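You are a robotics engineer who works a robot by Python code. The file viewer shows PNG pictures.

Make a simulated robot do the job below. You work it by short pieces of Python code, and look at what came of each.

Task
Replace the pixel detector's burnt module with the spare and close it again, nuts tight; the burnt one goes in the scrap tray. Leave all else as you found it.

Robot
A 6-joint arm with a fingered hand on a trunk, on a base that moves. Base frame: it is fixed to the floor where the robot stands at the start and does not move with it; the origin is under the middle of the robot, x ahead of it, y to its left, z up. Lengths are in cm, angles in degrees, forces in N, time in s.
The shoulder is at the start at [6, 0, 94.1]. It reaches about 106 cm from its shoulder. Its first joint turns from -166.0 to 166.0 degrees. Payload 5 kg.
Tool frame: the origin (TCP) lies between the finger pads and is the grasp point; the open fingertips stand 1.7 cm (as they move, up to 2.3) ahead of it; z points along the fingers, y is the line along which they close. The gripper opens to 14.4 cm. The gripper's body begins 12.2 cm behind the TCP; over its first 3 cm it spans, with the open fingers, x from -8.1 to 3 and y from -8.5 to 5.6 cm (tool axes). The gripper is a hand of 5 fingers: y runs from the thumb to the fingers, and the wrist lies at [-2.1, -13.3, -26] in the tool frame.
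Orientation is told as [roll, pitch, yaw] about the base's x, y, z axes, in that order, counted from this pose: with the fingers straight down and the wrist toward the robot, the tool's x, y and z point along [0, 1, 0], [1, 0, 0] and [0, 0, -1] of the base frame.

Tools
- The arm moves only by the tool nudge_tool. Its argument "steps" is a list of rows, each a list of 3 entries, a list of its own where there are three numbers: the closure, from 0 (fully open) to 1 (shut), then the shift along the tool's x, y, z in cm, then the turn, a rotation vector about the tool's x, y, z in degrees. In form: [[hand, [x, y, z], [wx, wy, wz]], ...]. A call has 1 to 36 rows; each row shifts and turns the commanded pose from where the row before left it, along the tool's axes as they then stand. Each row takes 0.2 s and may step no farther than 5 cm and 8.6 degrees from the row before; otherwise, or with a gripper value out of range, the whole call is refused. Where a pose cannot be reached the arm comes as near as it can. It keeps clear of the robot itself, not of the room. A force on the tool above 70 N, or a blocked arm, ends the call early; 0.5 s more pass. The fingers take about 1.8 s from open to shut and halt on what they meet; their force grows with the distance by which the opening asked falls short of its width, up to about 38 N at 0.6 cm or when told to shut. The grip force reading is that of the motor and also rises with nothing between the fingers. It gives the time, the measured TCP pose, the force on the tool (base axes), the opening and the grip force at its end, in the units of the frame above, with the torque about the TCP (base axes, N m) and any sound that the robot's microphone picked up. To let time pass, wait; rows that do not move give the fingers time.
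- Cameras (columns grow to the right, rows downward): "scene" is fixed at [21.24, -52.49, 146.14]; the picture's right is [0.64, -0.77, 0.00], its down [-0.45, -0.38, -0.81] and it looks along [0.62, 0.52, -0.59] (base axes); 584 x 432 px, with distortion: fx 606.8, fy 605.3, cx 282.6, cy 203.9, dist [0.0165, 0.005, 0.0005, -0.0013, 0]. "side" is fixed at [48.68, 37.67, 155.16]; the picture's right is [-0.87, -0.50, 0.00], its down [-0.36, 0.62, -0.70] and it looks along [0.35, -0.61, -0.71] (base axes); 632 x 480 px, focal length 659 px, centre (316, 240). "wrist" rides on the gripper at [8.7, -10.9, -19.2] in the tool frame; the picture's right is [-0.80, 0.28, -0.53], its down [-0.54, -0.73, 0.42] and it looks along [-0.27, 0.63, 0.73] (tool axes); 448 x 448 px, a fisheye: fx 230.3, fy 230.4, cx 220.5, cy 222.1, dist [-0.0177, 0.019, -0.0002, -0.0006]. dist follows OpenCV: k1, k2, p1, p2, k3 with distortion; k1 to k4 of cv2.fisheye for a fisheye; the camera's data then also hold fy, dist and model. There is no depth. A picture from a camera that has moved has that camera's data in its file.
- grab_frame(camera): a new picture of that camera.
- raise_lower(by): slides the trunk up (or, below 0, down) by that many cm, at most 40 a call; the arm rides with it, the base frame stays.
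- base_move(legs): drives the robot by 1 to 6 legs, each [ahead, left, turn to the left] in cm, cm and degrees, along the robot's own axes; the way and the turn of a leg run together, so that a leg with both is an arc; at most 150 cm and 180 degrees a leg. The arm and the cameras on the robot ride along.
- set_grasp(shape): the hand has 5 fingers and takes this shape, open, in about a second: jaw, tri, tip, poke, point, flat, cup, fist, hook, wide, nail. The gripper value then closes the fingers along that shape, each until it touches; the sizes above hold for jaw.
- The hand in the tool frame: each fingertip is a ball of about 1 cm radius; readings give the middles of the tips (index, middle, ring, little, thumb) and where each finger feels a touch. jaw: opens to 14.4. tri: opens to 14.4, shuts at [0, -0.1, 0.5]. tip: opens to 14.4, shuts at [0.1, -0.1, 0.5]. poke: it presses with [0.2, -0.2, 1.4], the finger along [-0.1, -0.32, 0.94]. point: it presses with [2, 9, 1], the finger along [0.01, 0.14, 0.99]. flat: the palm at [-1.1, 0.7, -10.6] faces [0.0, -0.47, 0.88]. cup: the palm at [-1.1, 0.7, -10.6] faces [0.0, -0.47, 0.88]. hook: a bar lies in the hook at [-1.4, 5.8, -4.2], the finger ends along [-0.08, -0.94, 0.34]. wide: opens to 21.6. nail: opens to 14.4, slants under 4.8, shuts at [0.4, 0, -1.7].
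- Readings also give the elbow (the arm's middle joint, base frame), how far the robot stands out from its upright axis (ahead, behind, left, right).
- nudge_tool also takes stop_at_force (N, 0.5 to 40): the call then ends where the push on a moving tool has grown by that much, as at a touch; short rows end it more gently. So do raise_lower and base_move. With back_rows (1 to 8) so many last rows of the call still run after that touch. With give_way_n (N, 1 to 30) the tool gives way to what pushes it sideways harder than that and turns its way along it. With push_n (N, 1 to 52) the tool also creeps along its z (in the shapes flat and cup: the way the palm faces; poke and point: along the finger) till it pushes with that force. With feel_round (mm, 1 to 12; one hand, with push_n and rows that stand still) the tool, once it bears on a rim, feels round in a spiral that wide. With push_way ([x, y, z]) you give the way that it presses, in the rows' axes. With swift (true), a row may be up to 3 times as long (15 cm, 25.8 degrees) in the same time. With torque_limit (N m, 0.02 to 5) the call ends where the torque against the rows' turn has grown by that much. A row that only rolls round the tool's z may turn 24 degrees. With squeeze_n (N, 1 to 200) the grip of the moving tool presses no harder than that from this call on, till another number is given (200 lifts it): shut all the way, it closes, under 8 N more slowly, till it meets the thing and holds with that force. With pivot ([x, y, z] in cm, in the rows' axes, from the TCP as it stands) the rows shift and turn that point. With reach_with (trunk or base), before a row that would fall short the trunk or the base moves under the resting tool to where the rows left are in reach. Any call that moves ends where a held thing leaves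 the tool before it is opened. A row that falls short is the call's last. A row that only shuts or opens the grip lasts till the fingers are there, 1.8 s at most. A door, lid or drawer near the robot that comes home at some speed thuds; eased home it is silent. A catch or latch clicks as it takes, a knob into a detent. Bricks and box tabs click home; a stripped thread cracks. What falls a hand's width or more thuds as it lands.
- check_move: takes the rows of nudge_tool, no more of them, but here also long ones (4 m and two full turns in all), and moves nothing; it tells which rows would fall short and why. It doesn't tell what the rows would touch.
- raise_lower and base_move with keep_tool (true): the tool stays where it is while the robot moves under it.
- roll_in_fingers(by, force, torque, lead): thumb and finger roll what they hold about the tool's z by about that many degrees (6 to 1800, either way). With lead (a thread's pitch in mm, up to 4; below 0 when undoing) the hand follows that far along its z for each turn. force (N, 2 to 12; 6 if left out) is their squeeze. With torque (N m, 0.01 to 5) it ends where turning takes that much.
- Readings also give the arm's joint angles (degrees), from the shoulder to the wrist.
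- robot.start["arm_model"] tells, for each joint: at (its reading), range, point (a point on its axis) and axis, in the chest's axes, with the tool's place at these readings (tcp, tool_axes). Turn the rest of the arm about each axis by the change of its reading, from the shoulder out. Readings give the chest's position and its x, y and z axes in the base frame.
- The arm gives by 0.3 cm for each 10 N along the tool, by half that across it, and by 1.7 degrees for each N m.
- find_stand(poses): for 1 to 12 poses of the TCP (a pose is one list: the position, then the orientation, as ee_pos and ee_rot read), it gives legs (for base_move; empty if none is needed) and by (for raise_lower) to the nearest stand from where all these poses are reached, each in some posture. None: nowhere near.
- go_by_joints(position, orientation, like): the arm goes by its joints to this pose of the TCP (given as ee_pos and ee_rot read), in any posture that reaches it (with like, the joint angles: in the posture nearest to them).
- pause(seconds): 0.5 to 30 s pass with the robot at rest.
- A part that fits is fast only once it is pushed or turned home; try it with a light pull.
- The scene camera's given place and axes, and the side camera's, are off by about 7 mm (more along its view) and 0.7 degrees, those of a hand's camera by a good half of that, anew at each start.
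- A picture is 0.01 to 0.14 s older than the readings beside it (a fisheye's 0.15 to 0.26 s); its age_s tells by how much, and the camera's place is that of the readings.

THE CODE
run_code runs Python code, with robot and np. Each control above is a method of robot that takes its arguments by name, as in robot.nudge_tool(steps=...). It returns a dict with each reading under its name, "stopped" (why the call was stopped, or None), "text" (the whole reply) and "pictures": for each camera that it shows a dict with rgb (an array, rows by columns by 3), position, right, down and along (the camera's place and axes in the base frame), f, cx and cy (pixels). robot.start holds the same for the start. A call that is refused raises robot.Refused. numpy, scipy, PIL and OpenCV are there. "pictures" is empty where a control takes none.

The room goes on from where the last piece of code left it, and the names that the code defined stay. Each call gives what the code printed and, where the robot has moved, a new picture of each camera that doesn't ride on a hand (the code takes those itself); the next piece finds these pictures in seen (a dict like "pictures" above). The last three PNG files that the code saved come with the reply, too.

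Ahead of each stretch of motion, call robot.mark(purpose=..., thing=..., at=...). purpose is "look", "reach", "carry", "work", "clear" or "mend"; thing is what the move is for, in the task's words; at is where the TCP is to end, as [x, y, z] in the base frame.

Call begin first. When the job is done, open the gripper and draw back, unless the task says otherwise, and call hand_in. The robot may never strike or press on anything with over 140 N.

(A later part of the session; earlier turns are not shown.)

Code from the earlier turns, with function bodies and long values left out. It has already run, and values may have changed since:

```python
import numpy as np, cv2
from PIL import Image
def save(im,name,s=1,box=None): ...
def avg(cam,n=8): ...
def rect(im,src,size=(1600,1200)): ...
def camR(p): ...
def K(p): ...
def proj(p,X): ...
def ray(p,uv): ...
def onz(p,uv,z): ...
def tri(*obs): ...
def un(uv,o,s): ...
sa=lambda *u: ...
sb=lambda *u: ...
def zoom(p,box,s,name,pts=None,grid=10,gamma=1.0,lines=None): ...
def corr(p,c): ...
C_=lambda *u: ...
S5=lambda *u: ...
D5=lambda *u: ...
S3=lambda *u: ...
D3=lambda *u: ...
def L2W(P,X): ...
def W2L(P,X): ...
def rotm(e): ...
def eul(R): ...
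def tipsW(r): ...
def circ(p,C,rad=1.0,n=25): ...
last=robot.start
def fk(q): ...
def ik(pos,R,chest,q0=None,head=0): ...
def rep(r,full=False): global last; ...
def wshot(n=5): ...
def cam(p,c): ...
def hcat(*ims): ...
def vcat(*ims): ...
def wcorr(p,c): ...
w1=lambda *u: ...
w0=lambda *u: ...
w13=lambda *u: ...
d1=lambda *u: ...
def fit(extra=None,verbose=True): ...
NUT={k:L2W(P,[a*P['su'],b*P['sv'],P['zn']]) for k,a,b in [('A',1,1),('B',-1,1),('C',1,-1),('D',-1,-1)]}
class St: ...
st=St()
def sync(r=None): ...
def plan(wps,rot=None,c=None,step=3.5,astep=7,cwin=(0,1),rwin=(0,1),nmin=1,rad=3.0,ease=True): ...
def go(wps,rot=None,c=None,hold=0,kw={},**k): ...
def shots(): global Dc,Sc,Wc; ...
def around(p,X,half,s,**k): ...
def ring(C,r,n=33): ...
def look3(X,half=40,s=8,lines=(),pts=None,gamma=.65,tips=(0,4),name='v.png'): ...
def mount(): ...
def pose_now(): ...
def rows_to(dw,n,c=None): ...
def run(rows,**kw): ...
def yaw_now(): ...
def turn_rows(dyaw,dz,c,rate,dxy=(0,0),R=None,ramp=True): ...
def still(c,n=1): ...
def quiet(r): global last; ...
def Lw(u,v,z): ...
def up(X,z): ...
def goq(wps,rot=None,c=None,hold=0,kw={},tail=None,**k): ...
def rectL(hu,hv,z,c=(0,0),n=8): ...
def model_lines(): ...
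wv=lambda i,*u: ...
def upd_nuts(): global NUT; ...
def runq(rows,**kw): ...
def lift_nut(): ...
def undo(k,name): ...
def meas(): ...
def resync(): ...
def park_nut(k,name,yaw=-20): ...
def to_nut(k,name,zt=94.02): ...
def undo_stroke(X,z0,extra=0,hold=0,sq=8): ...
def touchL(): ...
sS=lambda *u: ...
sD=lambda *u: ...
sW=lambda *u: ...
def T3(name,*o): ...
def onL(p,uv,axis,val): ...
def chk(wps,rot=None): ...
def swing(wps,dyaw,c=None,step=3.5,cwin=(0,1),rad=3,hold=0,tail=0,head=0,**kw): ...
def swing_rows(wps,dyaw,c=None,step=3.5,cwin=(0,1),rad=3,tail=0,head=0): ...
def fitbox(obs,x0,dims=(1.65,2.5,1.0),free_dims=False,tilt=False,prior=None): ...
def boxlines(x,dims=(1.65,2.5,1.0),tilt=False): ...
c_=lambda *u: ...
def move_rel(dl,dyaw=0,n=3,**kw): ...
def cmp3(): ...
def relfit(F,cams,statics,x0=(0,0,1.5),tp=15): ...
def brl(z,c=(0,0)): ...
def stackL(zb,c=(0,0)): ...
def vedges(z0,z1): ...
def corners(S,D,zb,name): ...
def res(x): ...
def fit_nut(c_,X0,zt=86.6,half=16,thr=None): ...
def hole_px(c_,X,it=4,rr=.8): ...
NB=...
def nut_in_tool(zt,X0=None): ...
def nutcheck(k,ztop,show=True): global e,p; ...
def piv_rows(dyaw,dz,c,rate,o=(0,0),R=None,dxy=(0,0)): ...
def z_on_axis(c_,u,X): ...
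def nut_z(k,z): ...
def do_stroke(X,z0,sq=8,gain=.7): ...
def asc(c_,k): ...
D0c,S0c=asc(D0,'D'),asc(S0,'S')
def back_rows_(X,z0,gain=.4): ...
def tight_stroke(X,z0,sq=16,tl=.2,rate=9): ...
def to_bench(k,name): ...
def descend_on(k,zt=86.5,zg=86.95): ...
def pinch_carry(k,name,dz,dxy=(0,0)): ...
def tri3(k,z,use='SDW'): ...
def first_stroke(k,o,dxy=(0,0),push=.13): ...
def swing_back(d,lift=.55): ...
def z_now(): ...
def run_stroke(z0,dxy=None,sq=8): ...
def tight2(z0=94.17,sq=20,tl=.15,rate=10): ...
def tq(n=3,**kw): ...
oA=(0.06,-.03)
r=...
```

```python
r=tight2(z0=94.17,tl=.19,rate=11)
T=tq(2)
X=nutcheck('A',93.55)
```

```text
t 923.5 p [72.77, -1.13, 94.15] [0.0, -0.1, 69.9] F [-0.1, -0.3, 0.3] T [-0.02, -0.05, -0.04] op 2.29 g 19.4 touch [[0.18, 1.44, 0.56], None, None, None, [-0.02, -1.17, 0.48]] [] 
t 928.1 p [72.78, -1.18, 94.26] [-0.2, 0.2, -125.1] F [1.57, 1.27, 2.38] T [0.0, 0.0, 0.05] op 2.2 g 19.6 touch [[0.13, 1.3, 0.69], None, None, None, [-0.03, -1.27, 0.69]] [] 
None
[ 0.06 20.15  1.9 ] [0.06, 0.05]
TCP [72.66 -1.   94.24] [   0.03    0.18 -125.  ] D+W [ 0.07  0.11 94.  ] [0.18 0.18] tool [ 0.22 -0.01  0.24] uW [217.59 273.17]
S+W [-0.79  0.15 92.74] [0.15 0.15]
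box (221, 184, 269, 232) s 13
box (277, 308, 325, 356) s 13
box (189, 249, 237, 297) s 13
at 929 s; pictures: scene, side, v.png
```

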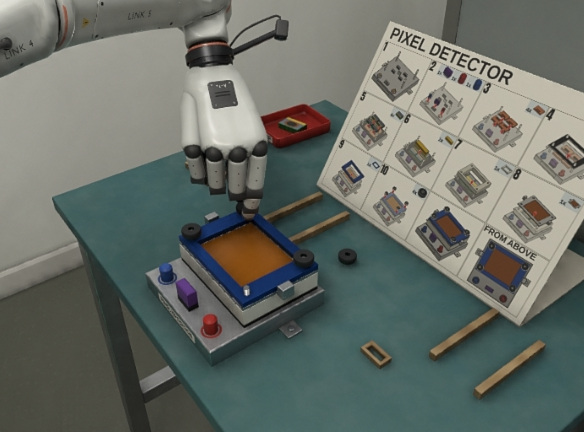

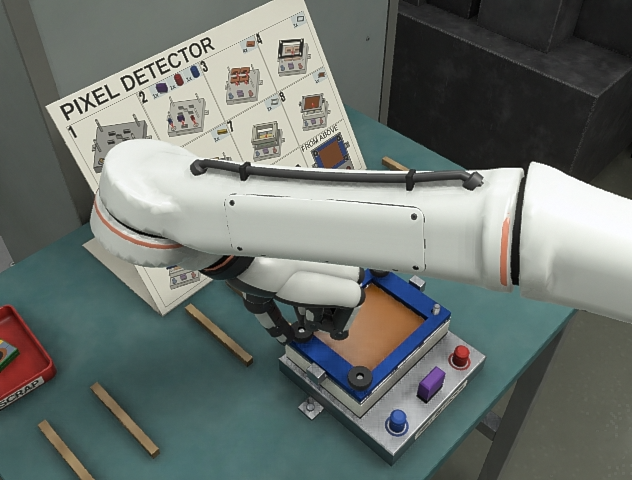

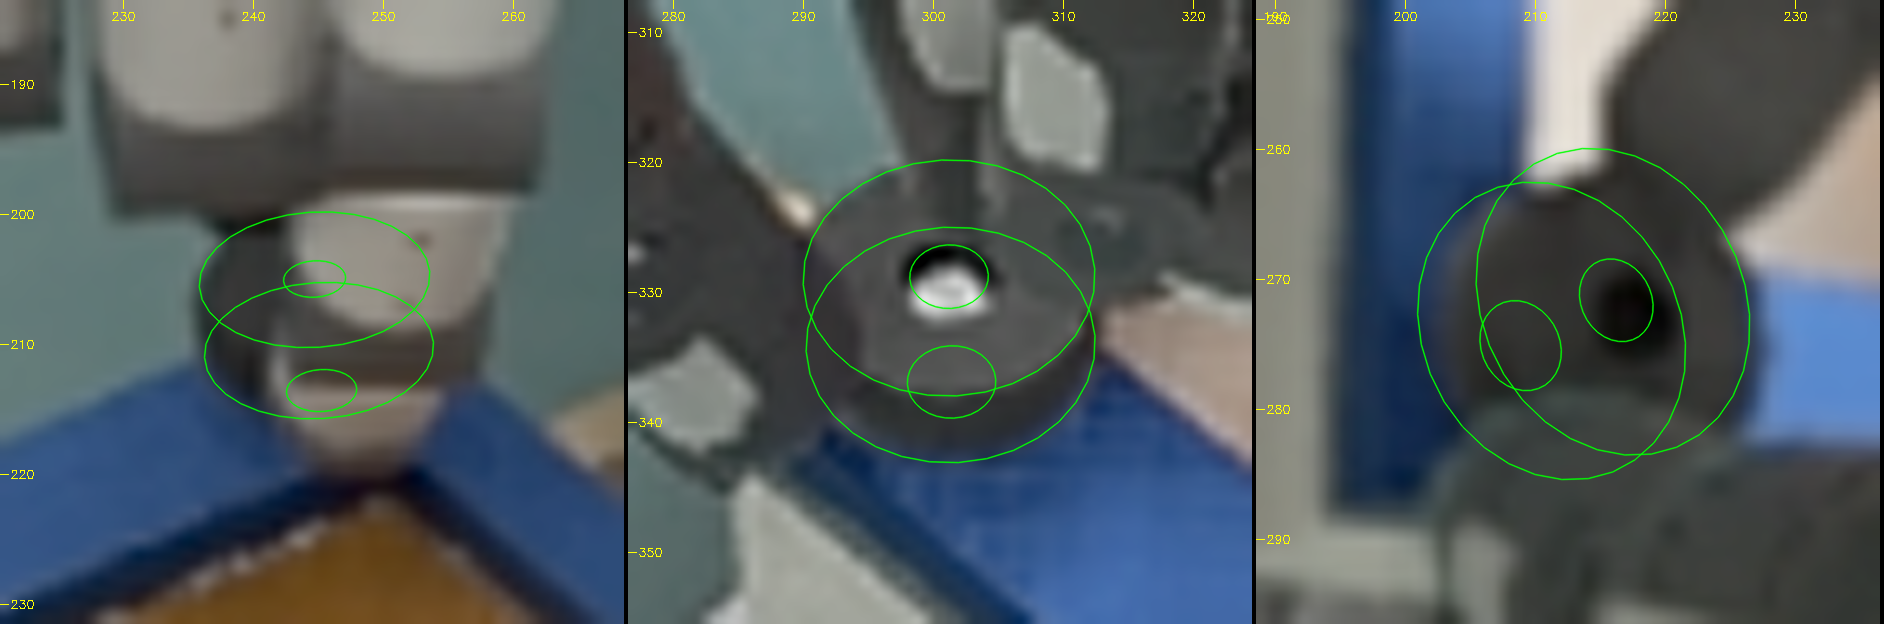

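```python
r=tight2(z0=93.98,tl=.19,rate=7)
T=tq(3)
X=nutcheck('A',93.5)
```

```text
t 934.5 p [72.82, -1.16, 94.15] [-0.2, -0.3, 70.0] F [0.6, 1.4, 0.5] T [0.0, -0.01, -0.02] op 2.19 g 20.3 touch [[0.15, 1.33, 0.59], None, None, None, [-0.21, -1.37, 0.44]] [] 
t 937.2 p [72.86, -1.18, 94.09] [0.7, -0.2, 10.2] F [1.3, -0.5, 0.7] T [-0.04, 0.06, 0.25] op 2.12 g 20.1 touch [[0.01, 1.17, 0.69], None, None, None, [-0.08, -1.35, 0.56]] [] stopped in row 10: the torque grew by the amount asked; the commanded 
stopped in row 10: the torque grew by the amount asked; the commanded pose is now the measured one
[ 0.27 19.87  1.77] [0.26, 0.26, 0.29]
TCP [72.88 -1.2  94.18] [ 0.7  -0.07 10.17] D+W [-0.07  0.12 94.04] [0.05 0.05] tool [ 0.12 -0.17  0.15] uW [219.36 272.93]
S+W [ 0.2  -0.05 93.58] [0.05 0.05]
box (221, 185, 269, 233) s 13
box (277, 308, 325, 356) s 13
box (191, 252, 239, 300) s 13
at 938 s; pictures: scene, side, v.png
```

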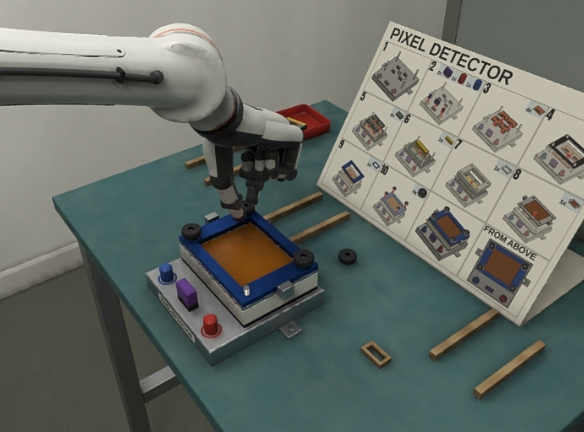

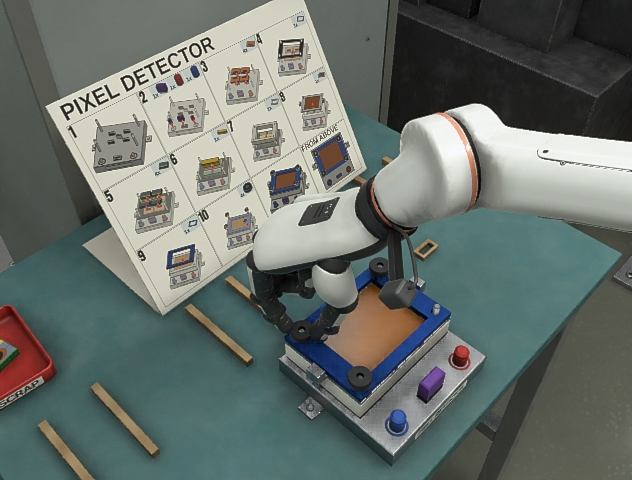

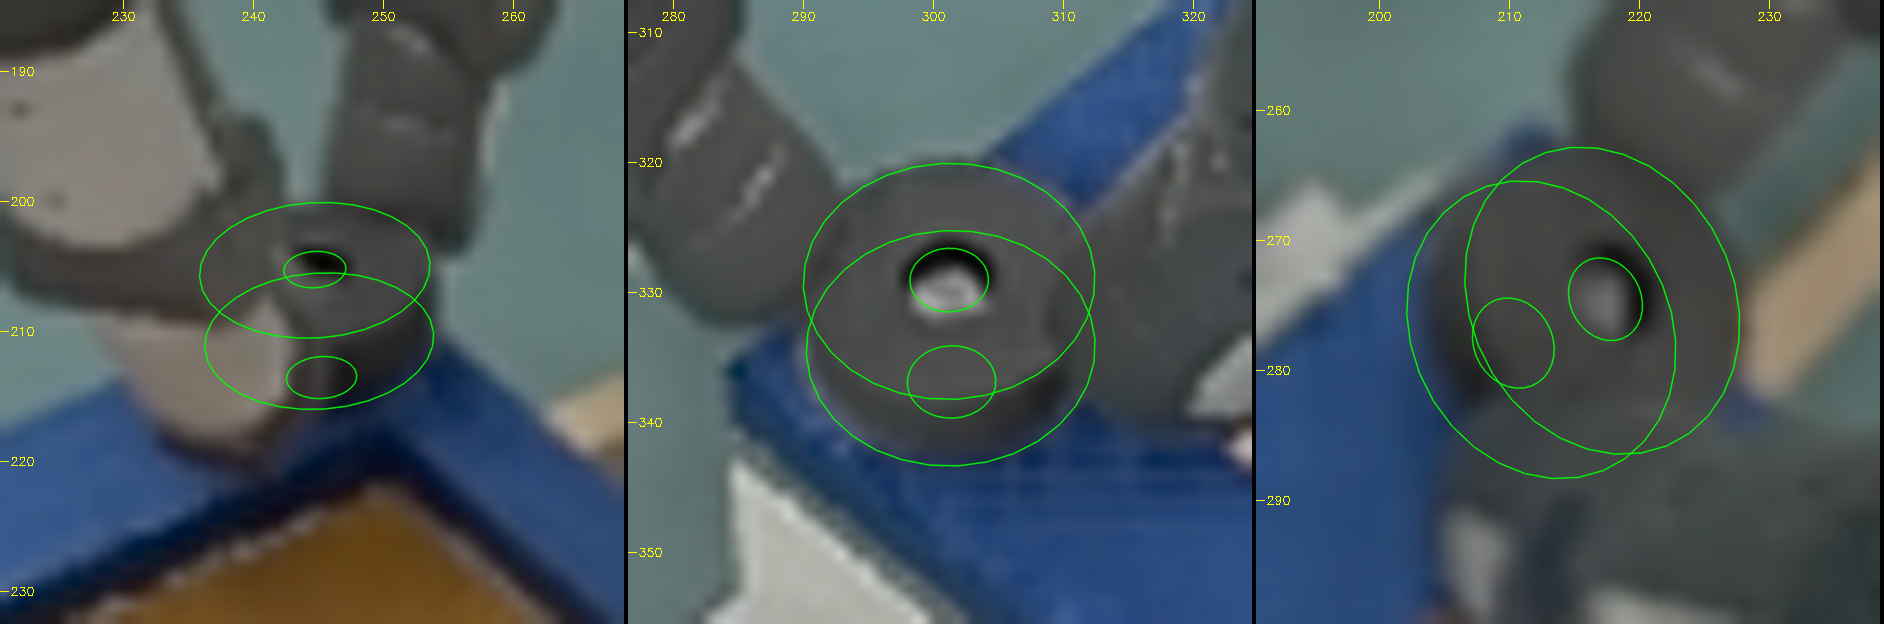

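```python
robot.mark(purpose='clear',thing='the far-left nut',at=[72.85,-1.2,97.5])
runq(still(.71),squeeze_n=8)
resync()
rr=to_bench('D','the near-right nut on the bench')
shots()
look3(NB['D'],half=30,s=10,name='v.png',lines=[ring(NB['D'],1.3),ring(NB['D'],.35)])
Image.fromarray(hcat(*[around(c_,up(NUT['A'],93),16,14,gamma=.65,lines=[ring(up(NUT['A'],93.5),1.3),ring(up(NUT['A'],93.5),.35)]) for c_ in (S0c,Sc,D0c,Dc)])).save('w.png')
```

```text
t 940.4 p [72.98, -1.26, 94.08] [0.6, -0.2, 9.7] F [0.04, -0.09, 0.57] T [-0.02, 0.03, 0.03] op 4.17 g 0.1 touch None [] 
t 943.3 p [80.35, -14.45, 88.98] [0.0, -0.1, 69.8] F [-0.7, -0.3, 0.3] T [0.02, -0.03, 0.01] op 4.16 g 0.0 touch None [] 
cmd [ 80.2 -14.6  88.8] [-0.05 -0.02 70.  ] (array([ 80.55, -14.49,  86.35]), array([-0.04,  0.07,  2.72]), array([208.59, 277.52]), array([ 80.5 , -14.55,  89.07]), array([ 0.09, -0.11, 69.93]))
box (317, 224, 377, 284) s 10
box (275, 241, 335, 301) s 10
box (176, 248, 236, 308) s 10
box (229, 192, 261, 224) s 14
box (229, 192, 261, 224) s 14
box (285, 316, 317, 348) s 14
box (285, 316, 317, 348) s 14
at 943 s; pictures: scene, side, v.png, w.png
```

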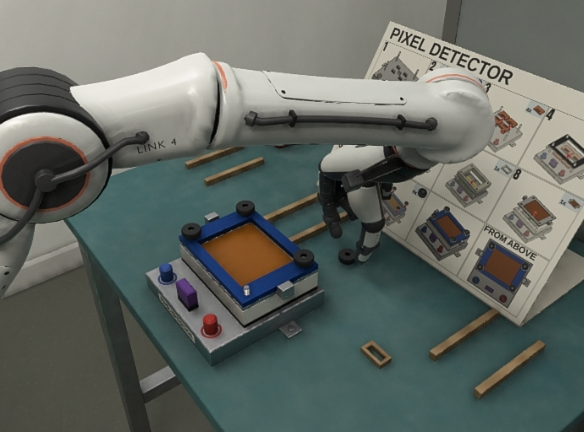

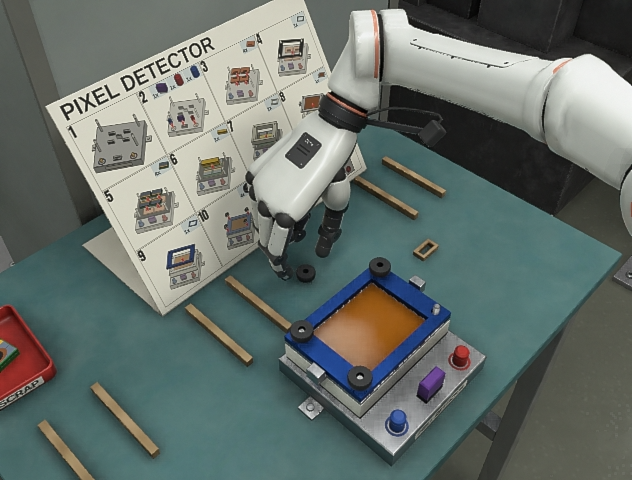

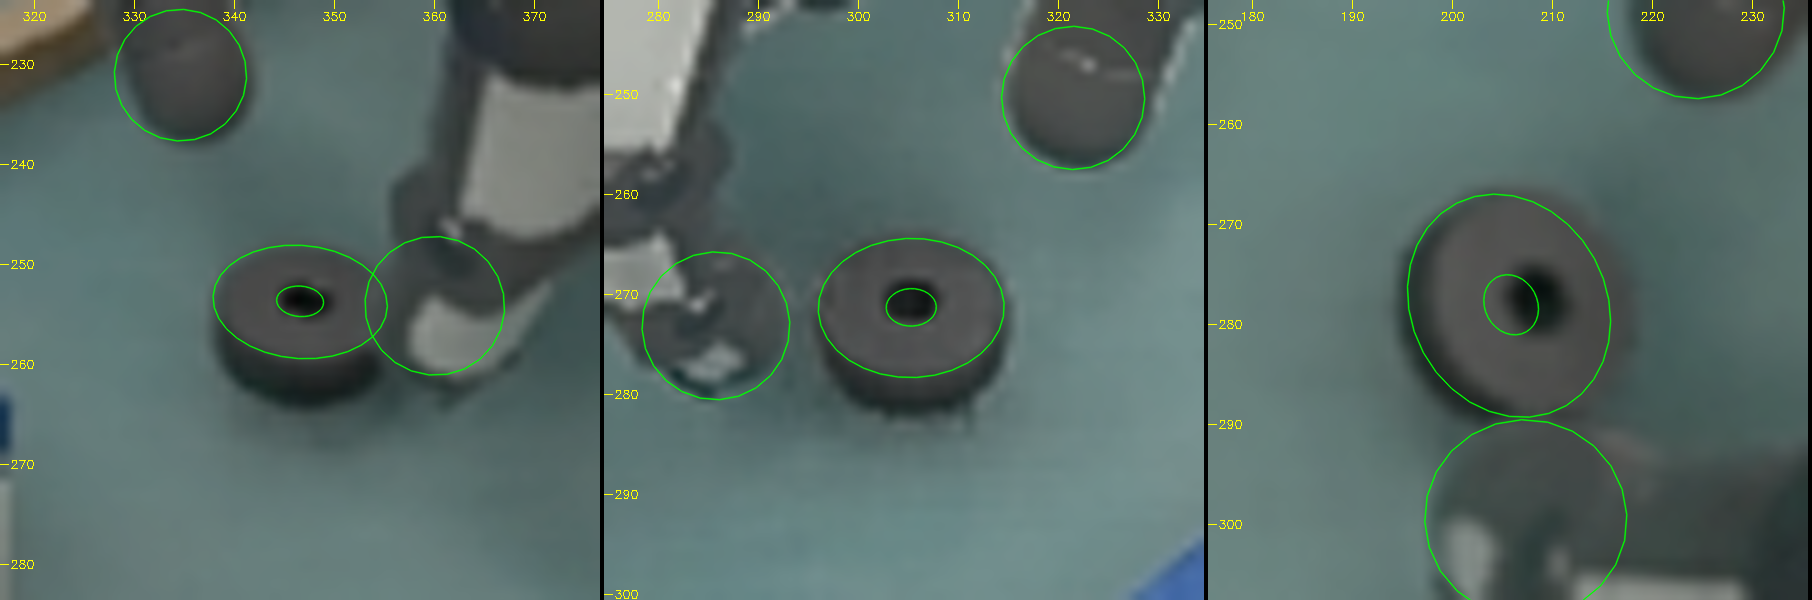

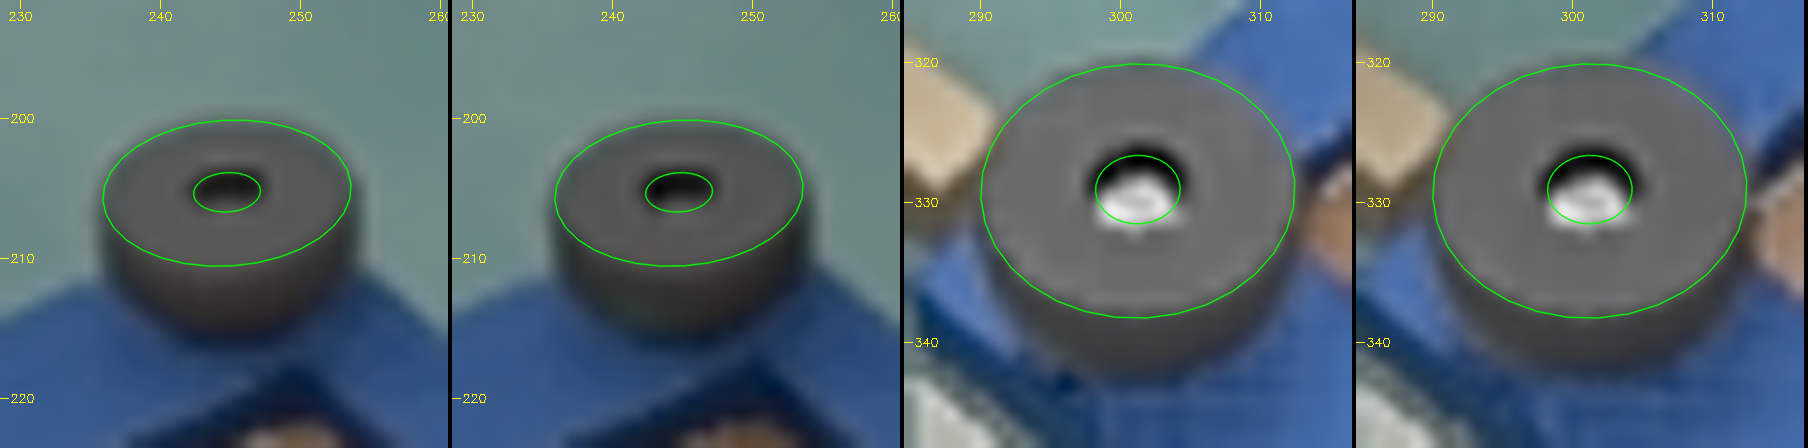

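```python
rr=descend_on('D',zg=86.9)
o=rr[1];pz=rr[3][2]
if abs(o[0])<.15 and abs(o[1])<.35:
    dz=min(0,86.9-pz) if pz>87.0 and not last['stopped'] else 0
    X=pinch_carry('D','the near-right nut',dz)
    tri3('D',95.1,'SDW')
else:
    shots();look3(NB['D'],half=30,s=10,name='v.png',lines=[ring(NB['D'],1.3),ring(NB['D'],.35)])
```

```text
nut [ 80.47 -14.54  86.5 ] [ 0.03 -0.    2.57]
d [-0.03  0.01 -2.17]
t 945.0 p [80.24, -14.56, 86.83] [-0.2, 0.1, 70.1] F [0.8, -0.7, 1.5] T [-0.04, -0.02, 0.04] op 4.16 g 0.2 touch [[0.5, 3.39, 1.7], None, None, None, [0.55, -3.67, 1.79]] [] 
(array([ 80.38, -14.52,  86.5 ]), array([-0.03,  0.12,  0.29]), array([220.13, 271.77]), array([ 80.3 , -14.63,  86.79]), array([ 0.03,  0.1 , 70.15]))
t 945.8 p [80.24, -14.51, 86.86] [-0.1, 0.1, 70.1] F [-0.03, -0.09, 1.76] T [0.05, -0.01, -0.01] op 2.51 g 0.0 touch [[0.5, 2.73, 1.77], None, None, None, [0.59, -2.7, 1.76]] [] 
[0.03, 2.44, 0.62] [0.13, -2.26, 0.46] (array([ 80.35, -14.54,  86.5 ]), array([-0.04,  0.04,  0.33]), array([219.76, 272.54]), array([ 80.3 , -14.57,  86.83]), array([ 0.05,  0.03, 70.15]))
t 949.1 p [60.45, -12.42, 95.4] [-0.2, 0.1, 70.1] F [-0.6, 0.1, -0.1] T [0.0, 0.01, 0.0] op 1.95 g 8.2 touch [[0.08, 1.46, 0.55], None, None, None, [0.09, -1.19, 0.46]] [] 
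TCP [ 60.69 -12.66  95.38] [-0.13  0.03 70.13] D+W [ 0.05  0.13 95.16] [0.09 0.09] tool [0.09 0.11 0.22] uW [220.4  271.46]
S+W [-1.17 -0.6  97.13] [0.07 0.07]
box (222, 254, 270, 302) s 13
box (414, 274, 462, 322) s 13
box (192, 250, 240, 298) s 13
SDW [-0.07  0.33 95.5 ] [0.28 0.11 0.33]
at 949 s; pictures: scene, side, v.png
```

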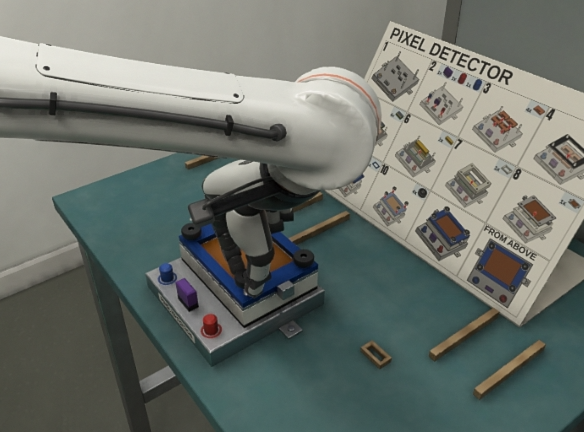

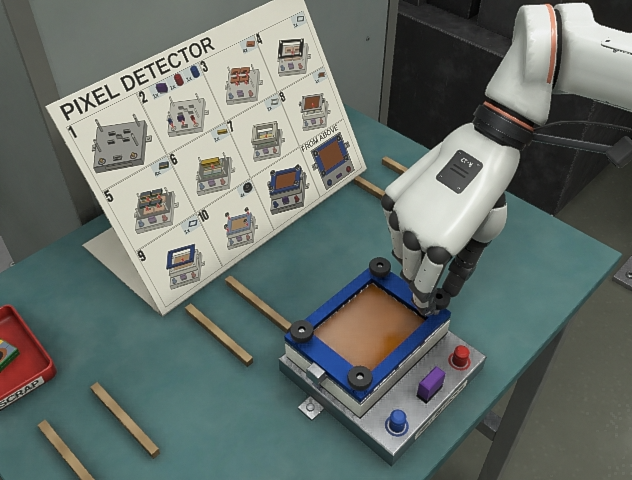

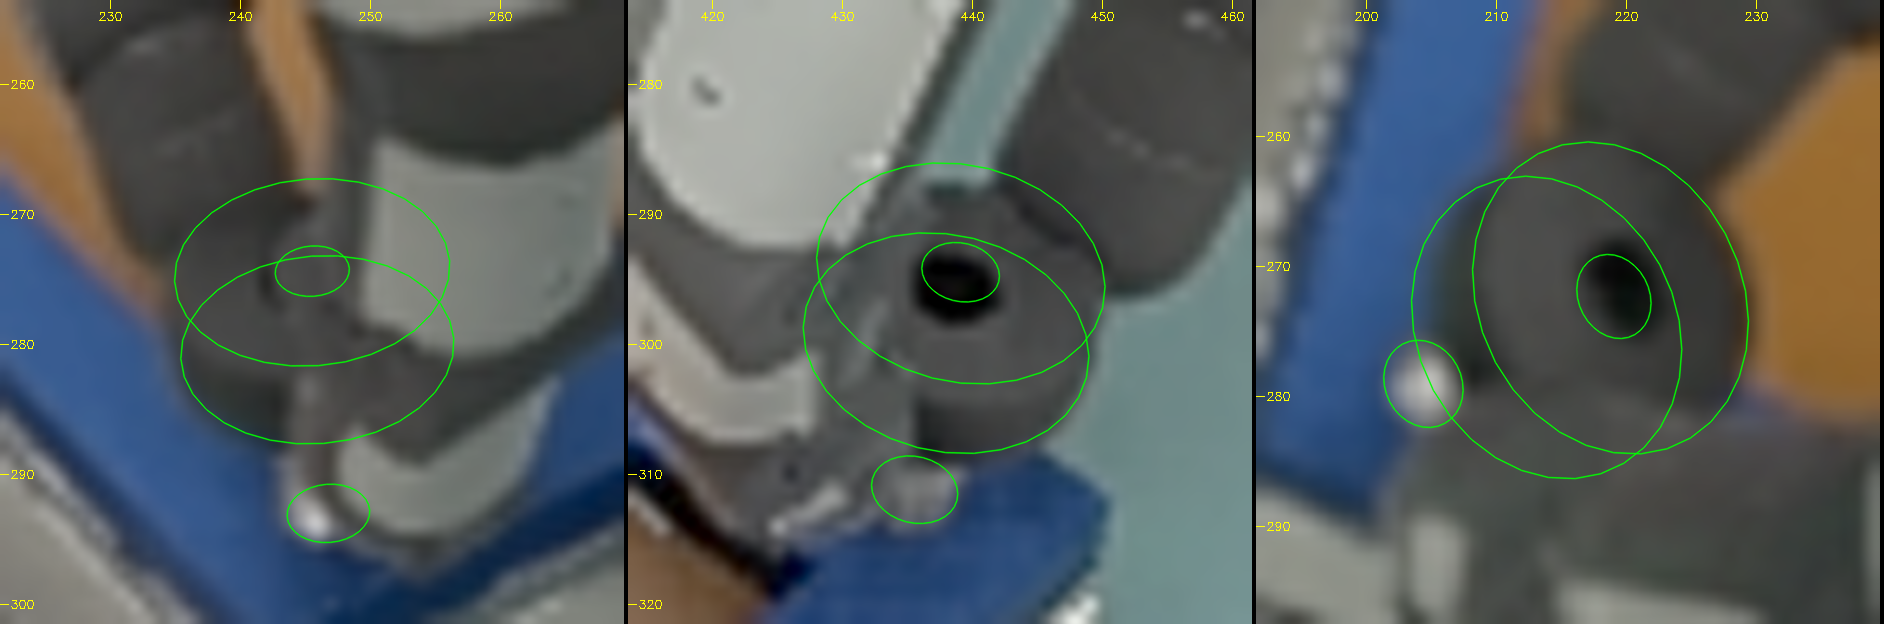

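```python
r=runq(rows_to([0.01,-.06,-.35],2)+rows_to([0,0,-.75],7)+still(1,2),stop_at_force=4.5)
X=nutcheck('D',94.1);print(nut_z('D',94.1)[0])
```

```text
t 951.5 p [60.54, -12.62, 94.43] [-0.2, 0.0, 70.1] F [0.8, 1.33, 2.41] T [0.06, 0.02, 0.04] op 1.99 g 8.2 touch [[0.08, 1.36, 0.6], None, None, None, [0.13, -1.22, 0.46]] [] 
TCP [ 60.72 -12.62  94.4 ] [-0.01 -0.03 70.1 ] D+W [ 0.04  0.16 94.31] [0.09 0.09] tool [0.12 0.09 0.09] uW [220.73 271.17]
S+W [-0.85 -0.37 95.71] [0.09 0.09]
box (222, 260, 270, 308) s 13
box (413, 279, 461, 327) s 13
box (192, 250, 240, 298) s 13
[94.05, 0.0, 437.8, 300.3]
at 951 s; pictures: scene, side, v.png
```

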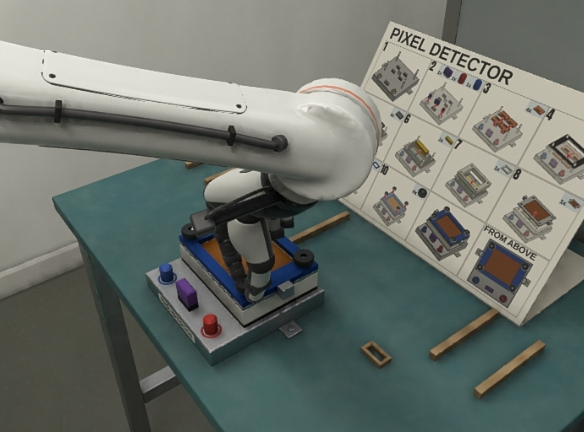

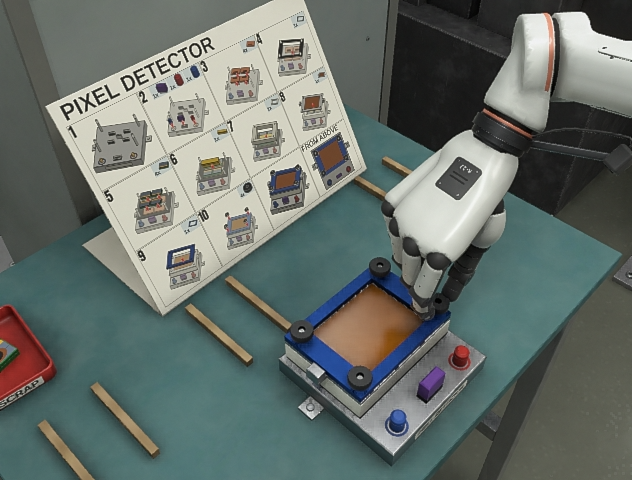

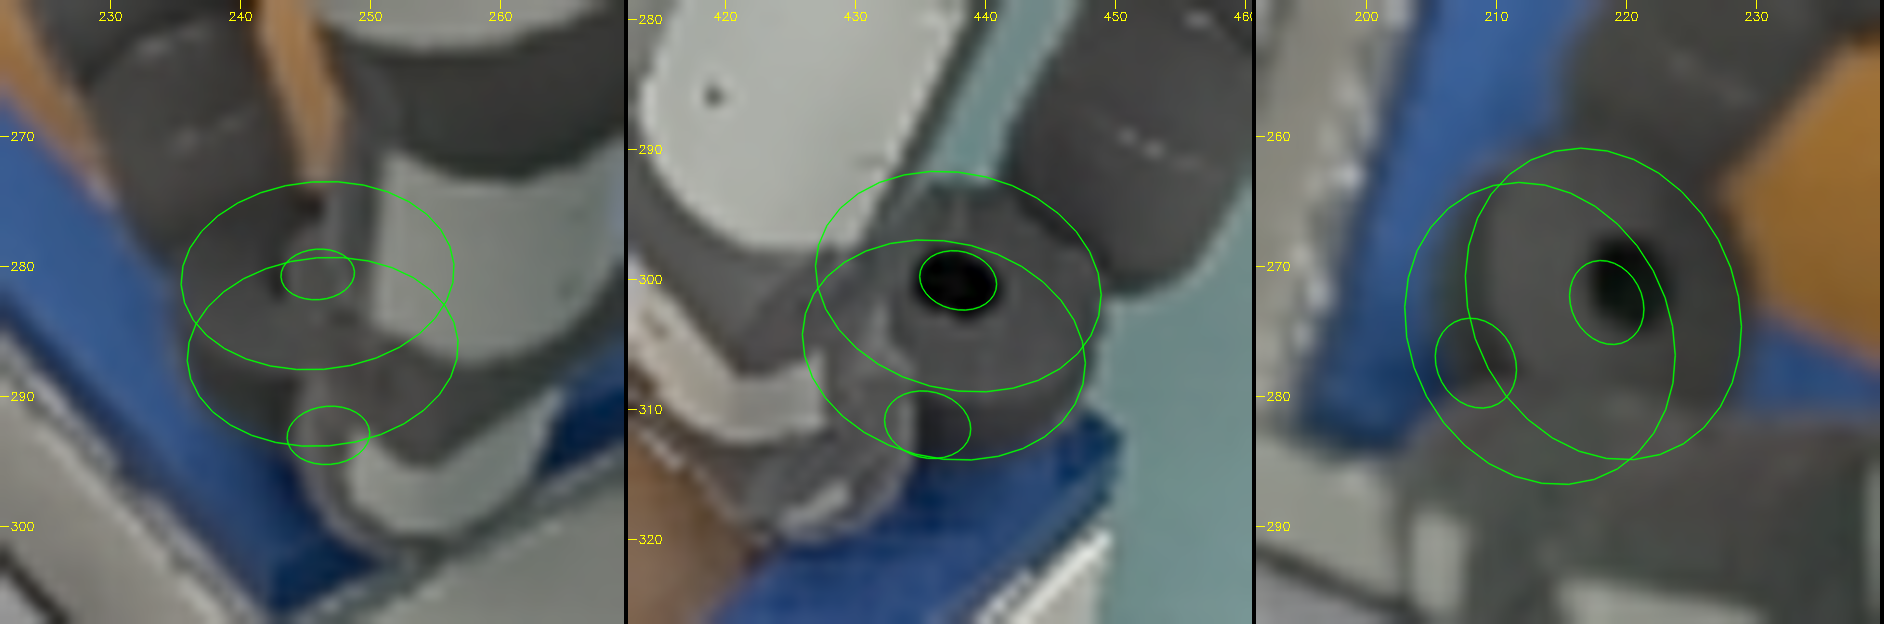

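```python
robot.mark(purpose='work',thing='the near-right nut',at=[float(v) for v in up(NUT['D'],94.1)])
oD=(0.04,.12)
r=first_stroke('D',oD,dxy=(.01,.02),push=.0)
if not r['stopped'] and abs(r['torque'][2])<.1:
    o3=st.R@np.array([oD[0],oD[1],0]);F=np.array(r['mean force'])
    for i,z0 in enumerate((94.42,94.35,94.3)):
        r=run_stroke(z0,dxy=(o3[:2]+F[:2]*.006) if i==0 else None)
        print(meas(),nut_z('D',93.95-.07*i)[0])
        if r['stopped']: break
    X=nutcheck('D',93.8)
```

```text
t 956.1 p [60.61, -12.32, 94.27] [0.4, -0.1, -125.1] F [2.74, 0.17, 5.2] T [0.0, -0.03, 0.06] op 1.78 g 7.9 touch [[-0.04, 1.42, 0.58], None, None, None, [0.12, -1.19, 0.46]] [] 
TCP [ 60.5  -12.29  94.38] [   0.56   -0.11 -125.09] D+W [-0.05  0.26 94.28] [0. 0.] tool [0.09 0.06 0.11] uW [219.96 271.3 ]
S+W [-0.04  0.15 94.18] [0.12 0.12]
box (222, 261, 270, 309) s 13
box (413, 280, 461, 328) s 13
box (191, 247, 239, 295) s 13
[[93.96, 0.01, 437.6, 300.8], [94.27, 0.27, 243.7, 279.8], [94.24, -0.26, 220.0, 271.3]]
t 966.9 p [60.58, -12.6, 94.31] [0.4, -0.1, -125.1] F [0.08, 0.26, 1.54] T [-0.05, 0.01, 0.02] op 2.23 g 7.6 touch [[0.06, 1.17, 0.61], None, None, None, [0.0, -1.37, 0.4]] [] 
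(array([ 60.53, -12.51,  94.18]), array([   0.55,   -0.05, -125.03])) [93.9, 0.01, 437.6, 301.1]
t 976.5 p [60.58, -12.6, 94.33] [0.4, -0.2, -125.2] F [-0.34, -1.68, 1.07] T [-0.03, 0.01, 0.0] op 2.31 g 6.7 touch [[0.18, 1.18, 0.57], None, None, None, [-0.11, -1.4, 0.36]] [] 
(array([ 60.52, -12.5 ,  94.2 ]), array([   0.54,   -0.  , -125.12])) [93.83, 0.02, 437.4, 301.5]
t 985.6 p [60.46, -12.56, 94.01] [0.3, 0.1, -125.2] F [-1.02, -2.69, 1.16] T [-0.06, -0.01, 0.02] op 2.53 g 7.9 touch [[0.15, 1.25, 0.53], None, None, None, [0.03, -1.37, 0.3]] [] 
(array([ 60.6 , -12.39,  94.07]), array([   0.51,    0.18, -125.18])) [93.76, 0.01, 437.4, 301.8]
TCP [ 60.6  -12.39  94.07] [   0.51    0.18 -125.18] D+W [ 0.02  0.22 93.9 ] [0.09 0.09] tool [0.04 0.03 0.17] uW [219.48 272.65]
S+W [ 0.03  0.27 93.8 ] [0. 0.]
box (222, 262, 270, 310) s 13
box (413, 281, 461, 329) s 13
box (192, 248, 240, 296) s 13
at 986 s; pictures: scene, side, v.png
```

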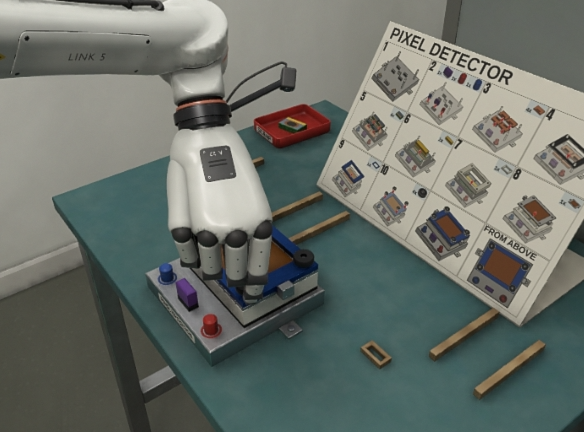

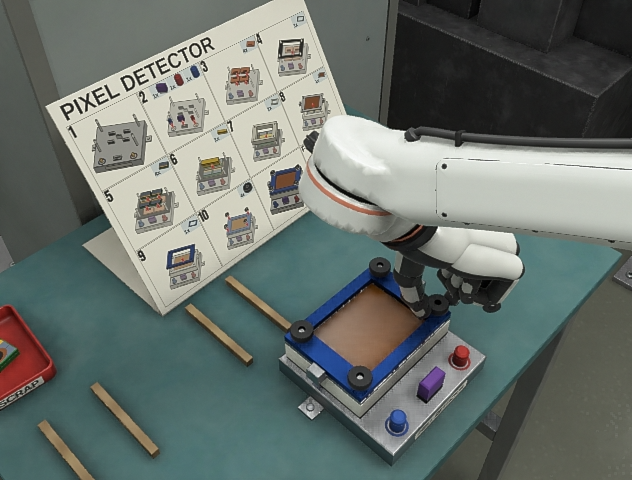

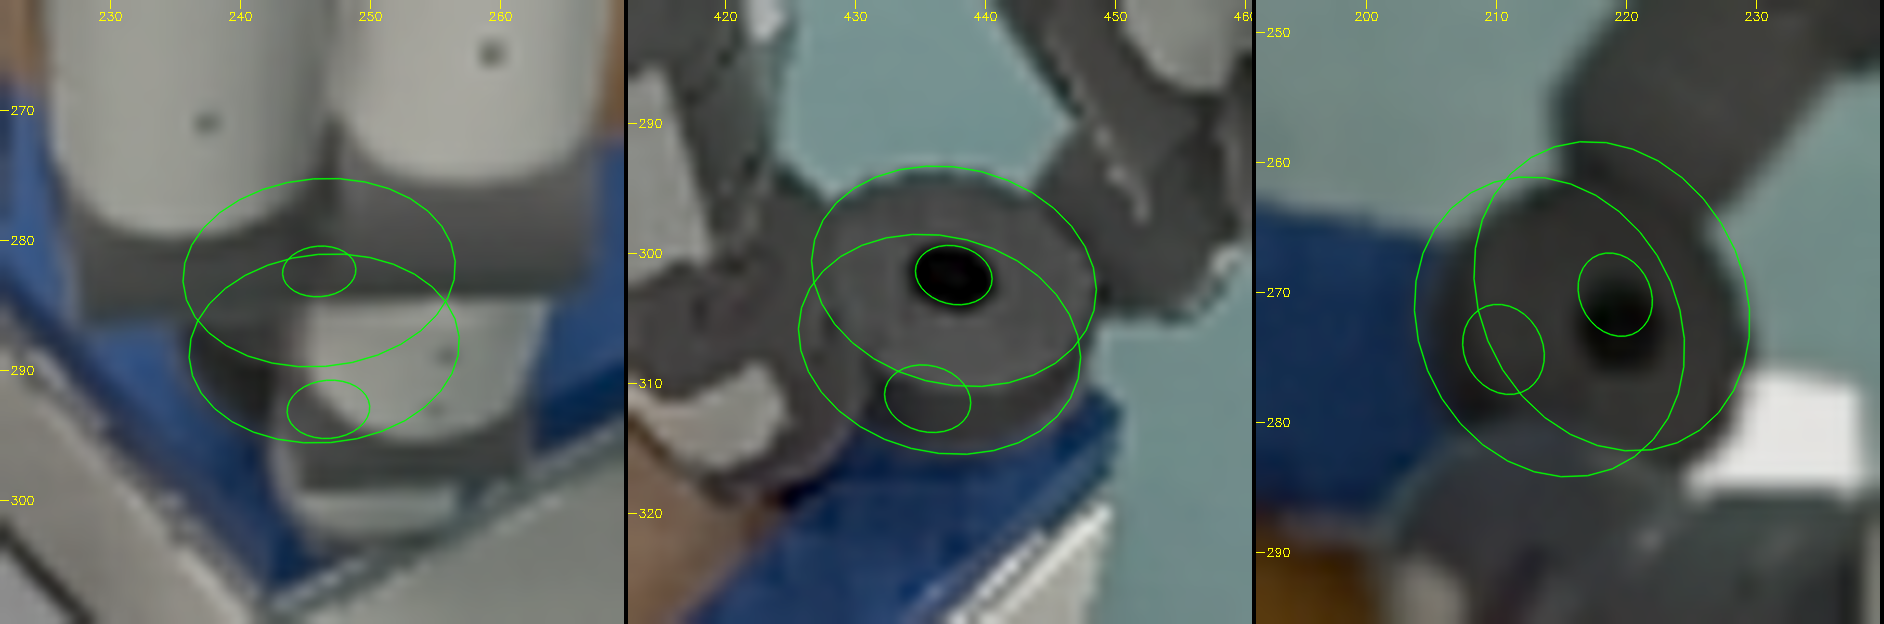

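```python
for i,z0 in enumerate((94.3,94.27,94.24)):
    r=run_stroke(z0)
    print(meas(),nut_z('D',93.7-.065*i)[0])
    if r['stopped'] or r['torque'][2]>.1: break
X=nutcheck('D',93.57)
```

```text
t 995.0 p [60.46, -12.48, 94.19] [0.6, -0.1, -125.0] F [-0.21, 2.79, 2.3] T [-0.01, 0.02, -0.01] op 2.13 g 8.0 touch [[0.13, 1.24, 0.61], None, None, None, [-0.11, -1.3, 0.49]] [] 
(array([ 60.43, -12.4 ,  94.27]), array([   0.78,    0.05, -125.01])) [93.71, 0.02, 437.3, 302.1]
t 1004.5 p [60.55, -12.44, 94.16] [0.5, -0.2, -125.1] F [-0.22, 0.74, 0.35] T [0.0, -0.01, 0.05] op 2.51 g 4.0 touch [[0.25, 1.28, 0.5], None, None, None, [0.03, -1.25, 0.44]] [] 
(array([ 60.5 , -12.57,  94.1 ]), array([   0.66,   -0.21, -125.14])) [93.66, 0.02, 437.2, 302.4]
t 1013.6 p [60.57, -12.42, 94.21] [0.6, -0.5, -125.2] F [-0.1, 3.72, 1.61] T [0.03, 0.01, 0.0] op 2.47 g 8.0 touch [[0.01, 1.34, 0.61], None, None, None, [-0.13, -1.36, 0.57]] [] 
(array([ 60.61, -12.36,  94.15]), array([   0.85,   -0.44, -125.14])) [93.59, 0.0, 437.3, 302.7]
TCP [ 60.61 -12.36  94.15] [   0.85   -0.44 -125.14] D+W [ 0.02  0.18 93.69] [0.1 0.1] tool [0.07 0.09 0.46] uW [217.94 272.81]
S+W [ 0.36 -0.02 93.71] [0.36 0.36]
box (222, 263, 270, 311) s 13
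box (413, 282, 461, 330) s 13
box (191, 248, 239, 296) s 13
at 1014 s; pictures: scene, side, v.png
```

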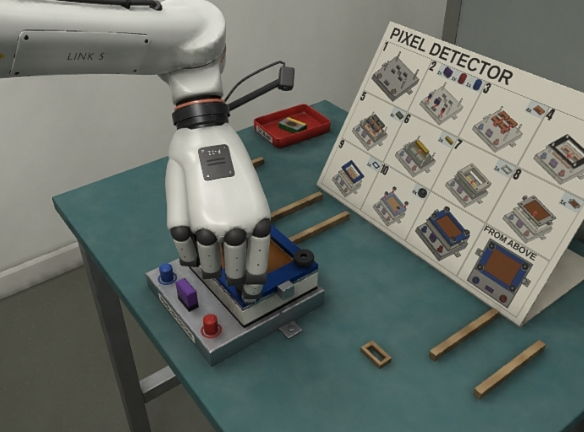

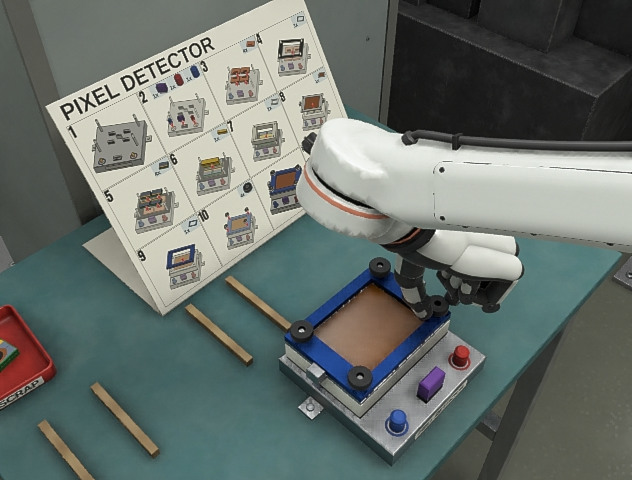

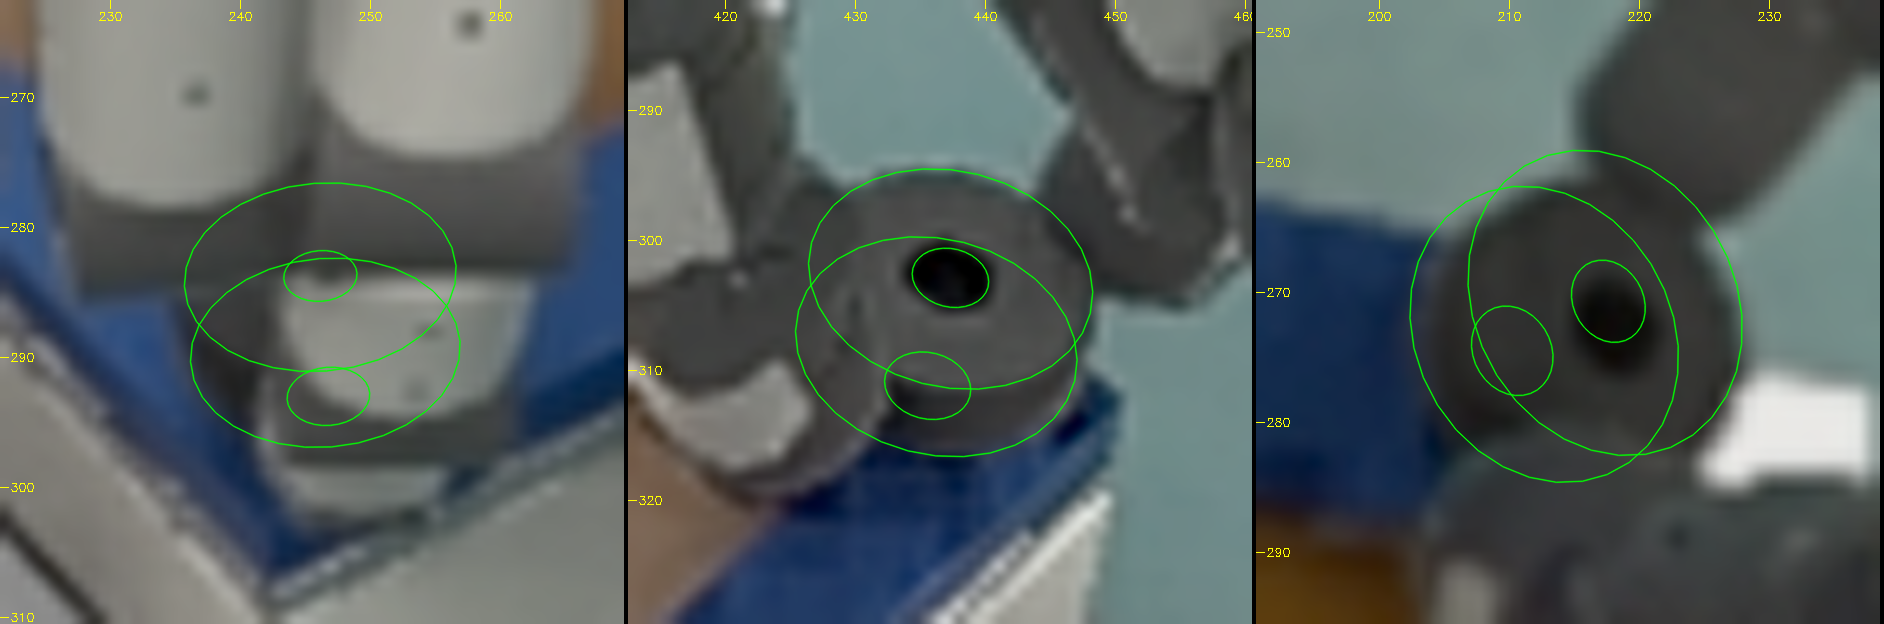

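```python
r=tight2(z0=94.1,tl=.19,rate=9)
T=tq(3)
X=nutcheck('D',93.5)
```

```text
t 1020.1 p [60.52, -12.31, 94.15] [-0.3, 0.0, 70.2] F [-0.4, -0.4, 0.0] T [0.03, 0.04, -0.06] op 2.19 g 20.0 touch [[0.26, 1.24, 0.55], None, None, None, [-0.25, -1.36, 0.48]] [] 
t 1025.3 p [60.61, -12.45, 94.2] [0.3, -0.1, -125.1] F [2.25, -1.83, -0.08] T [-0.01, 0.03, 0.03] op 2.19 g 19.8 touch [[0.17, 1.22, 0.66], None, None, None, [-0.03, -1.23, 0.68]] [] 
None
[-0.02 20.07  0.43] [-0.01, 0.0, -0.04]
TCP [ 60.51 -12.33  94.16] [   0.55    0.08 -124.97] D+W [ 0.01  0.27 93.74] [0.09 0.09] tool [ 0.1  -0.    0.42] uW [217.67 273.25]
S+W [ 0.08  0.43 93.83] [0.09 0.09]
box (222, 264, 270, 312) s 13
box (413, 282, 461, 330) s 13
box (190, 248, 238, 296) s 13
at 1036 s; pictures: scene, side, v.png
```

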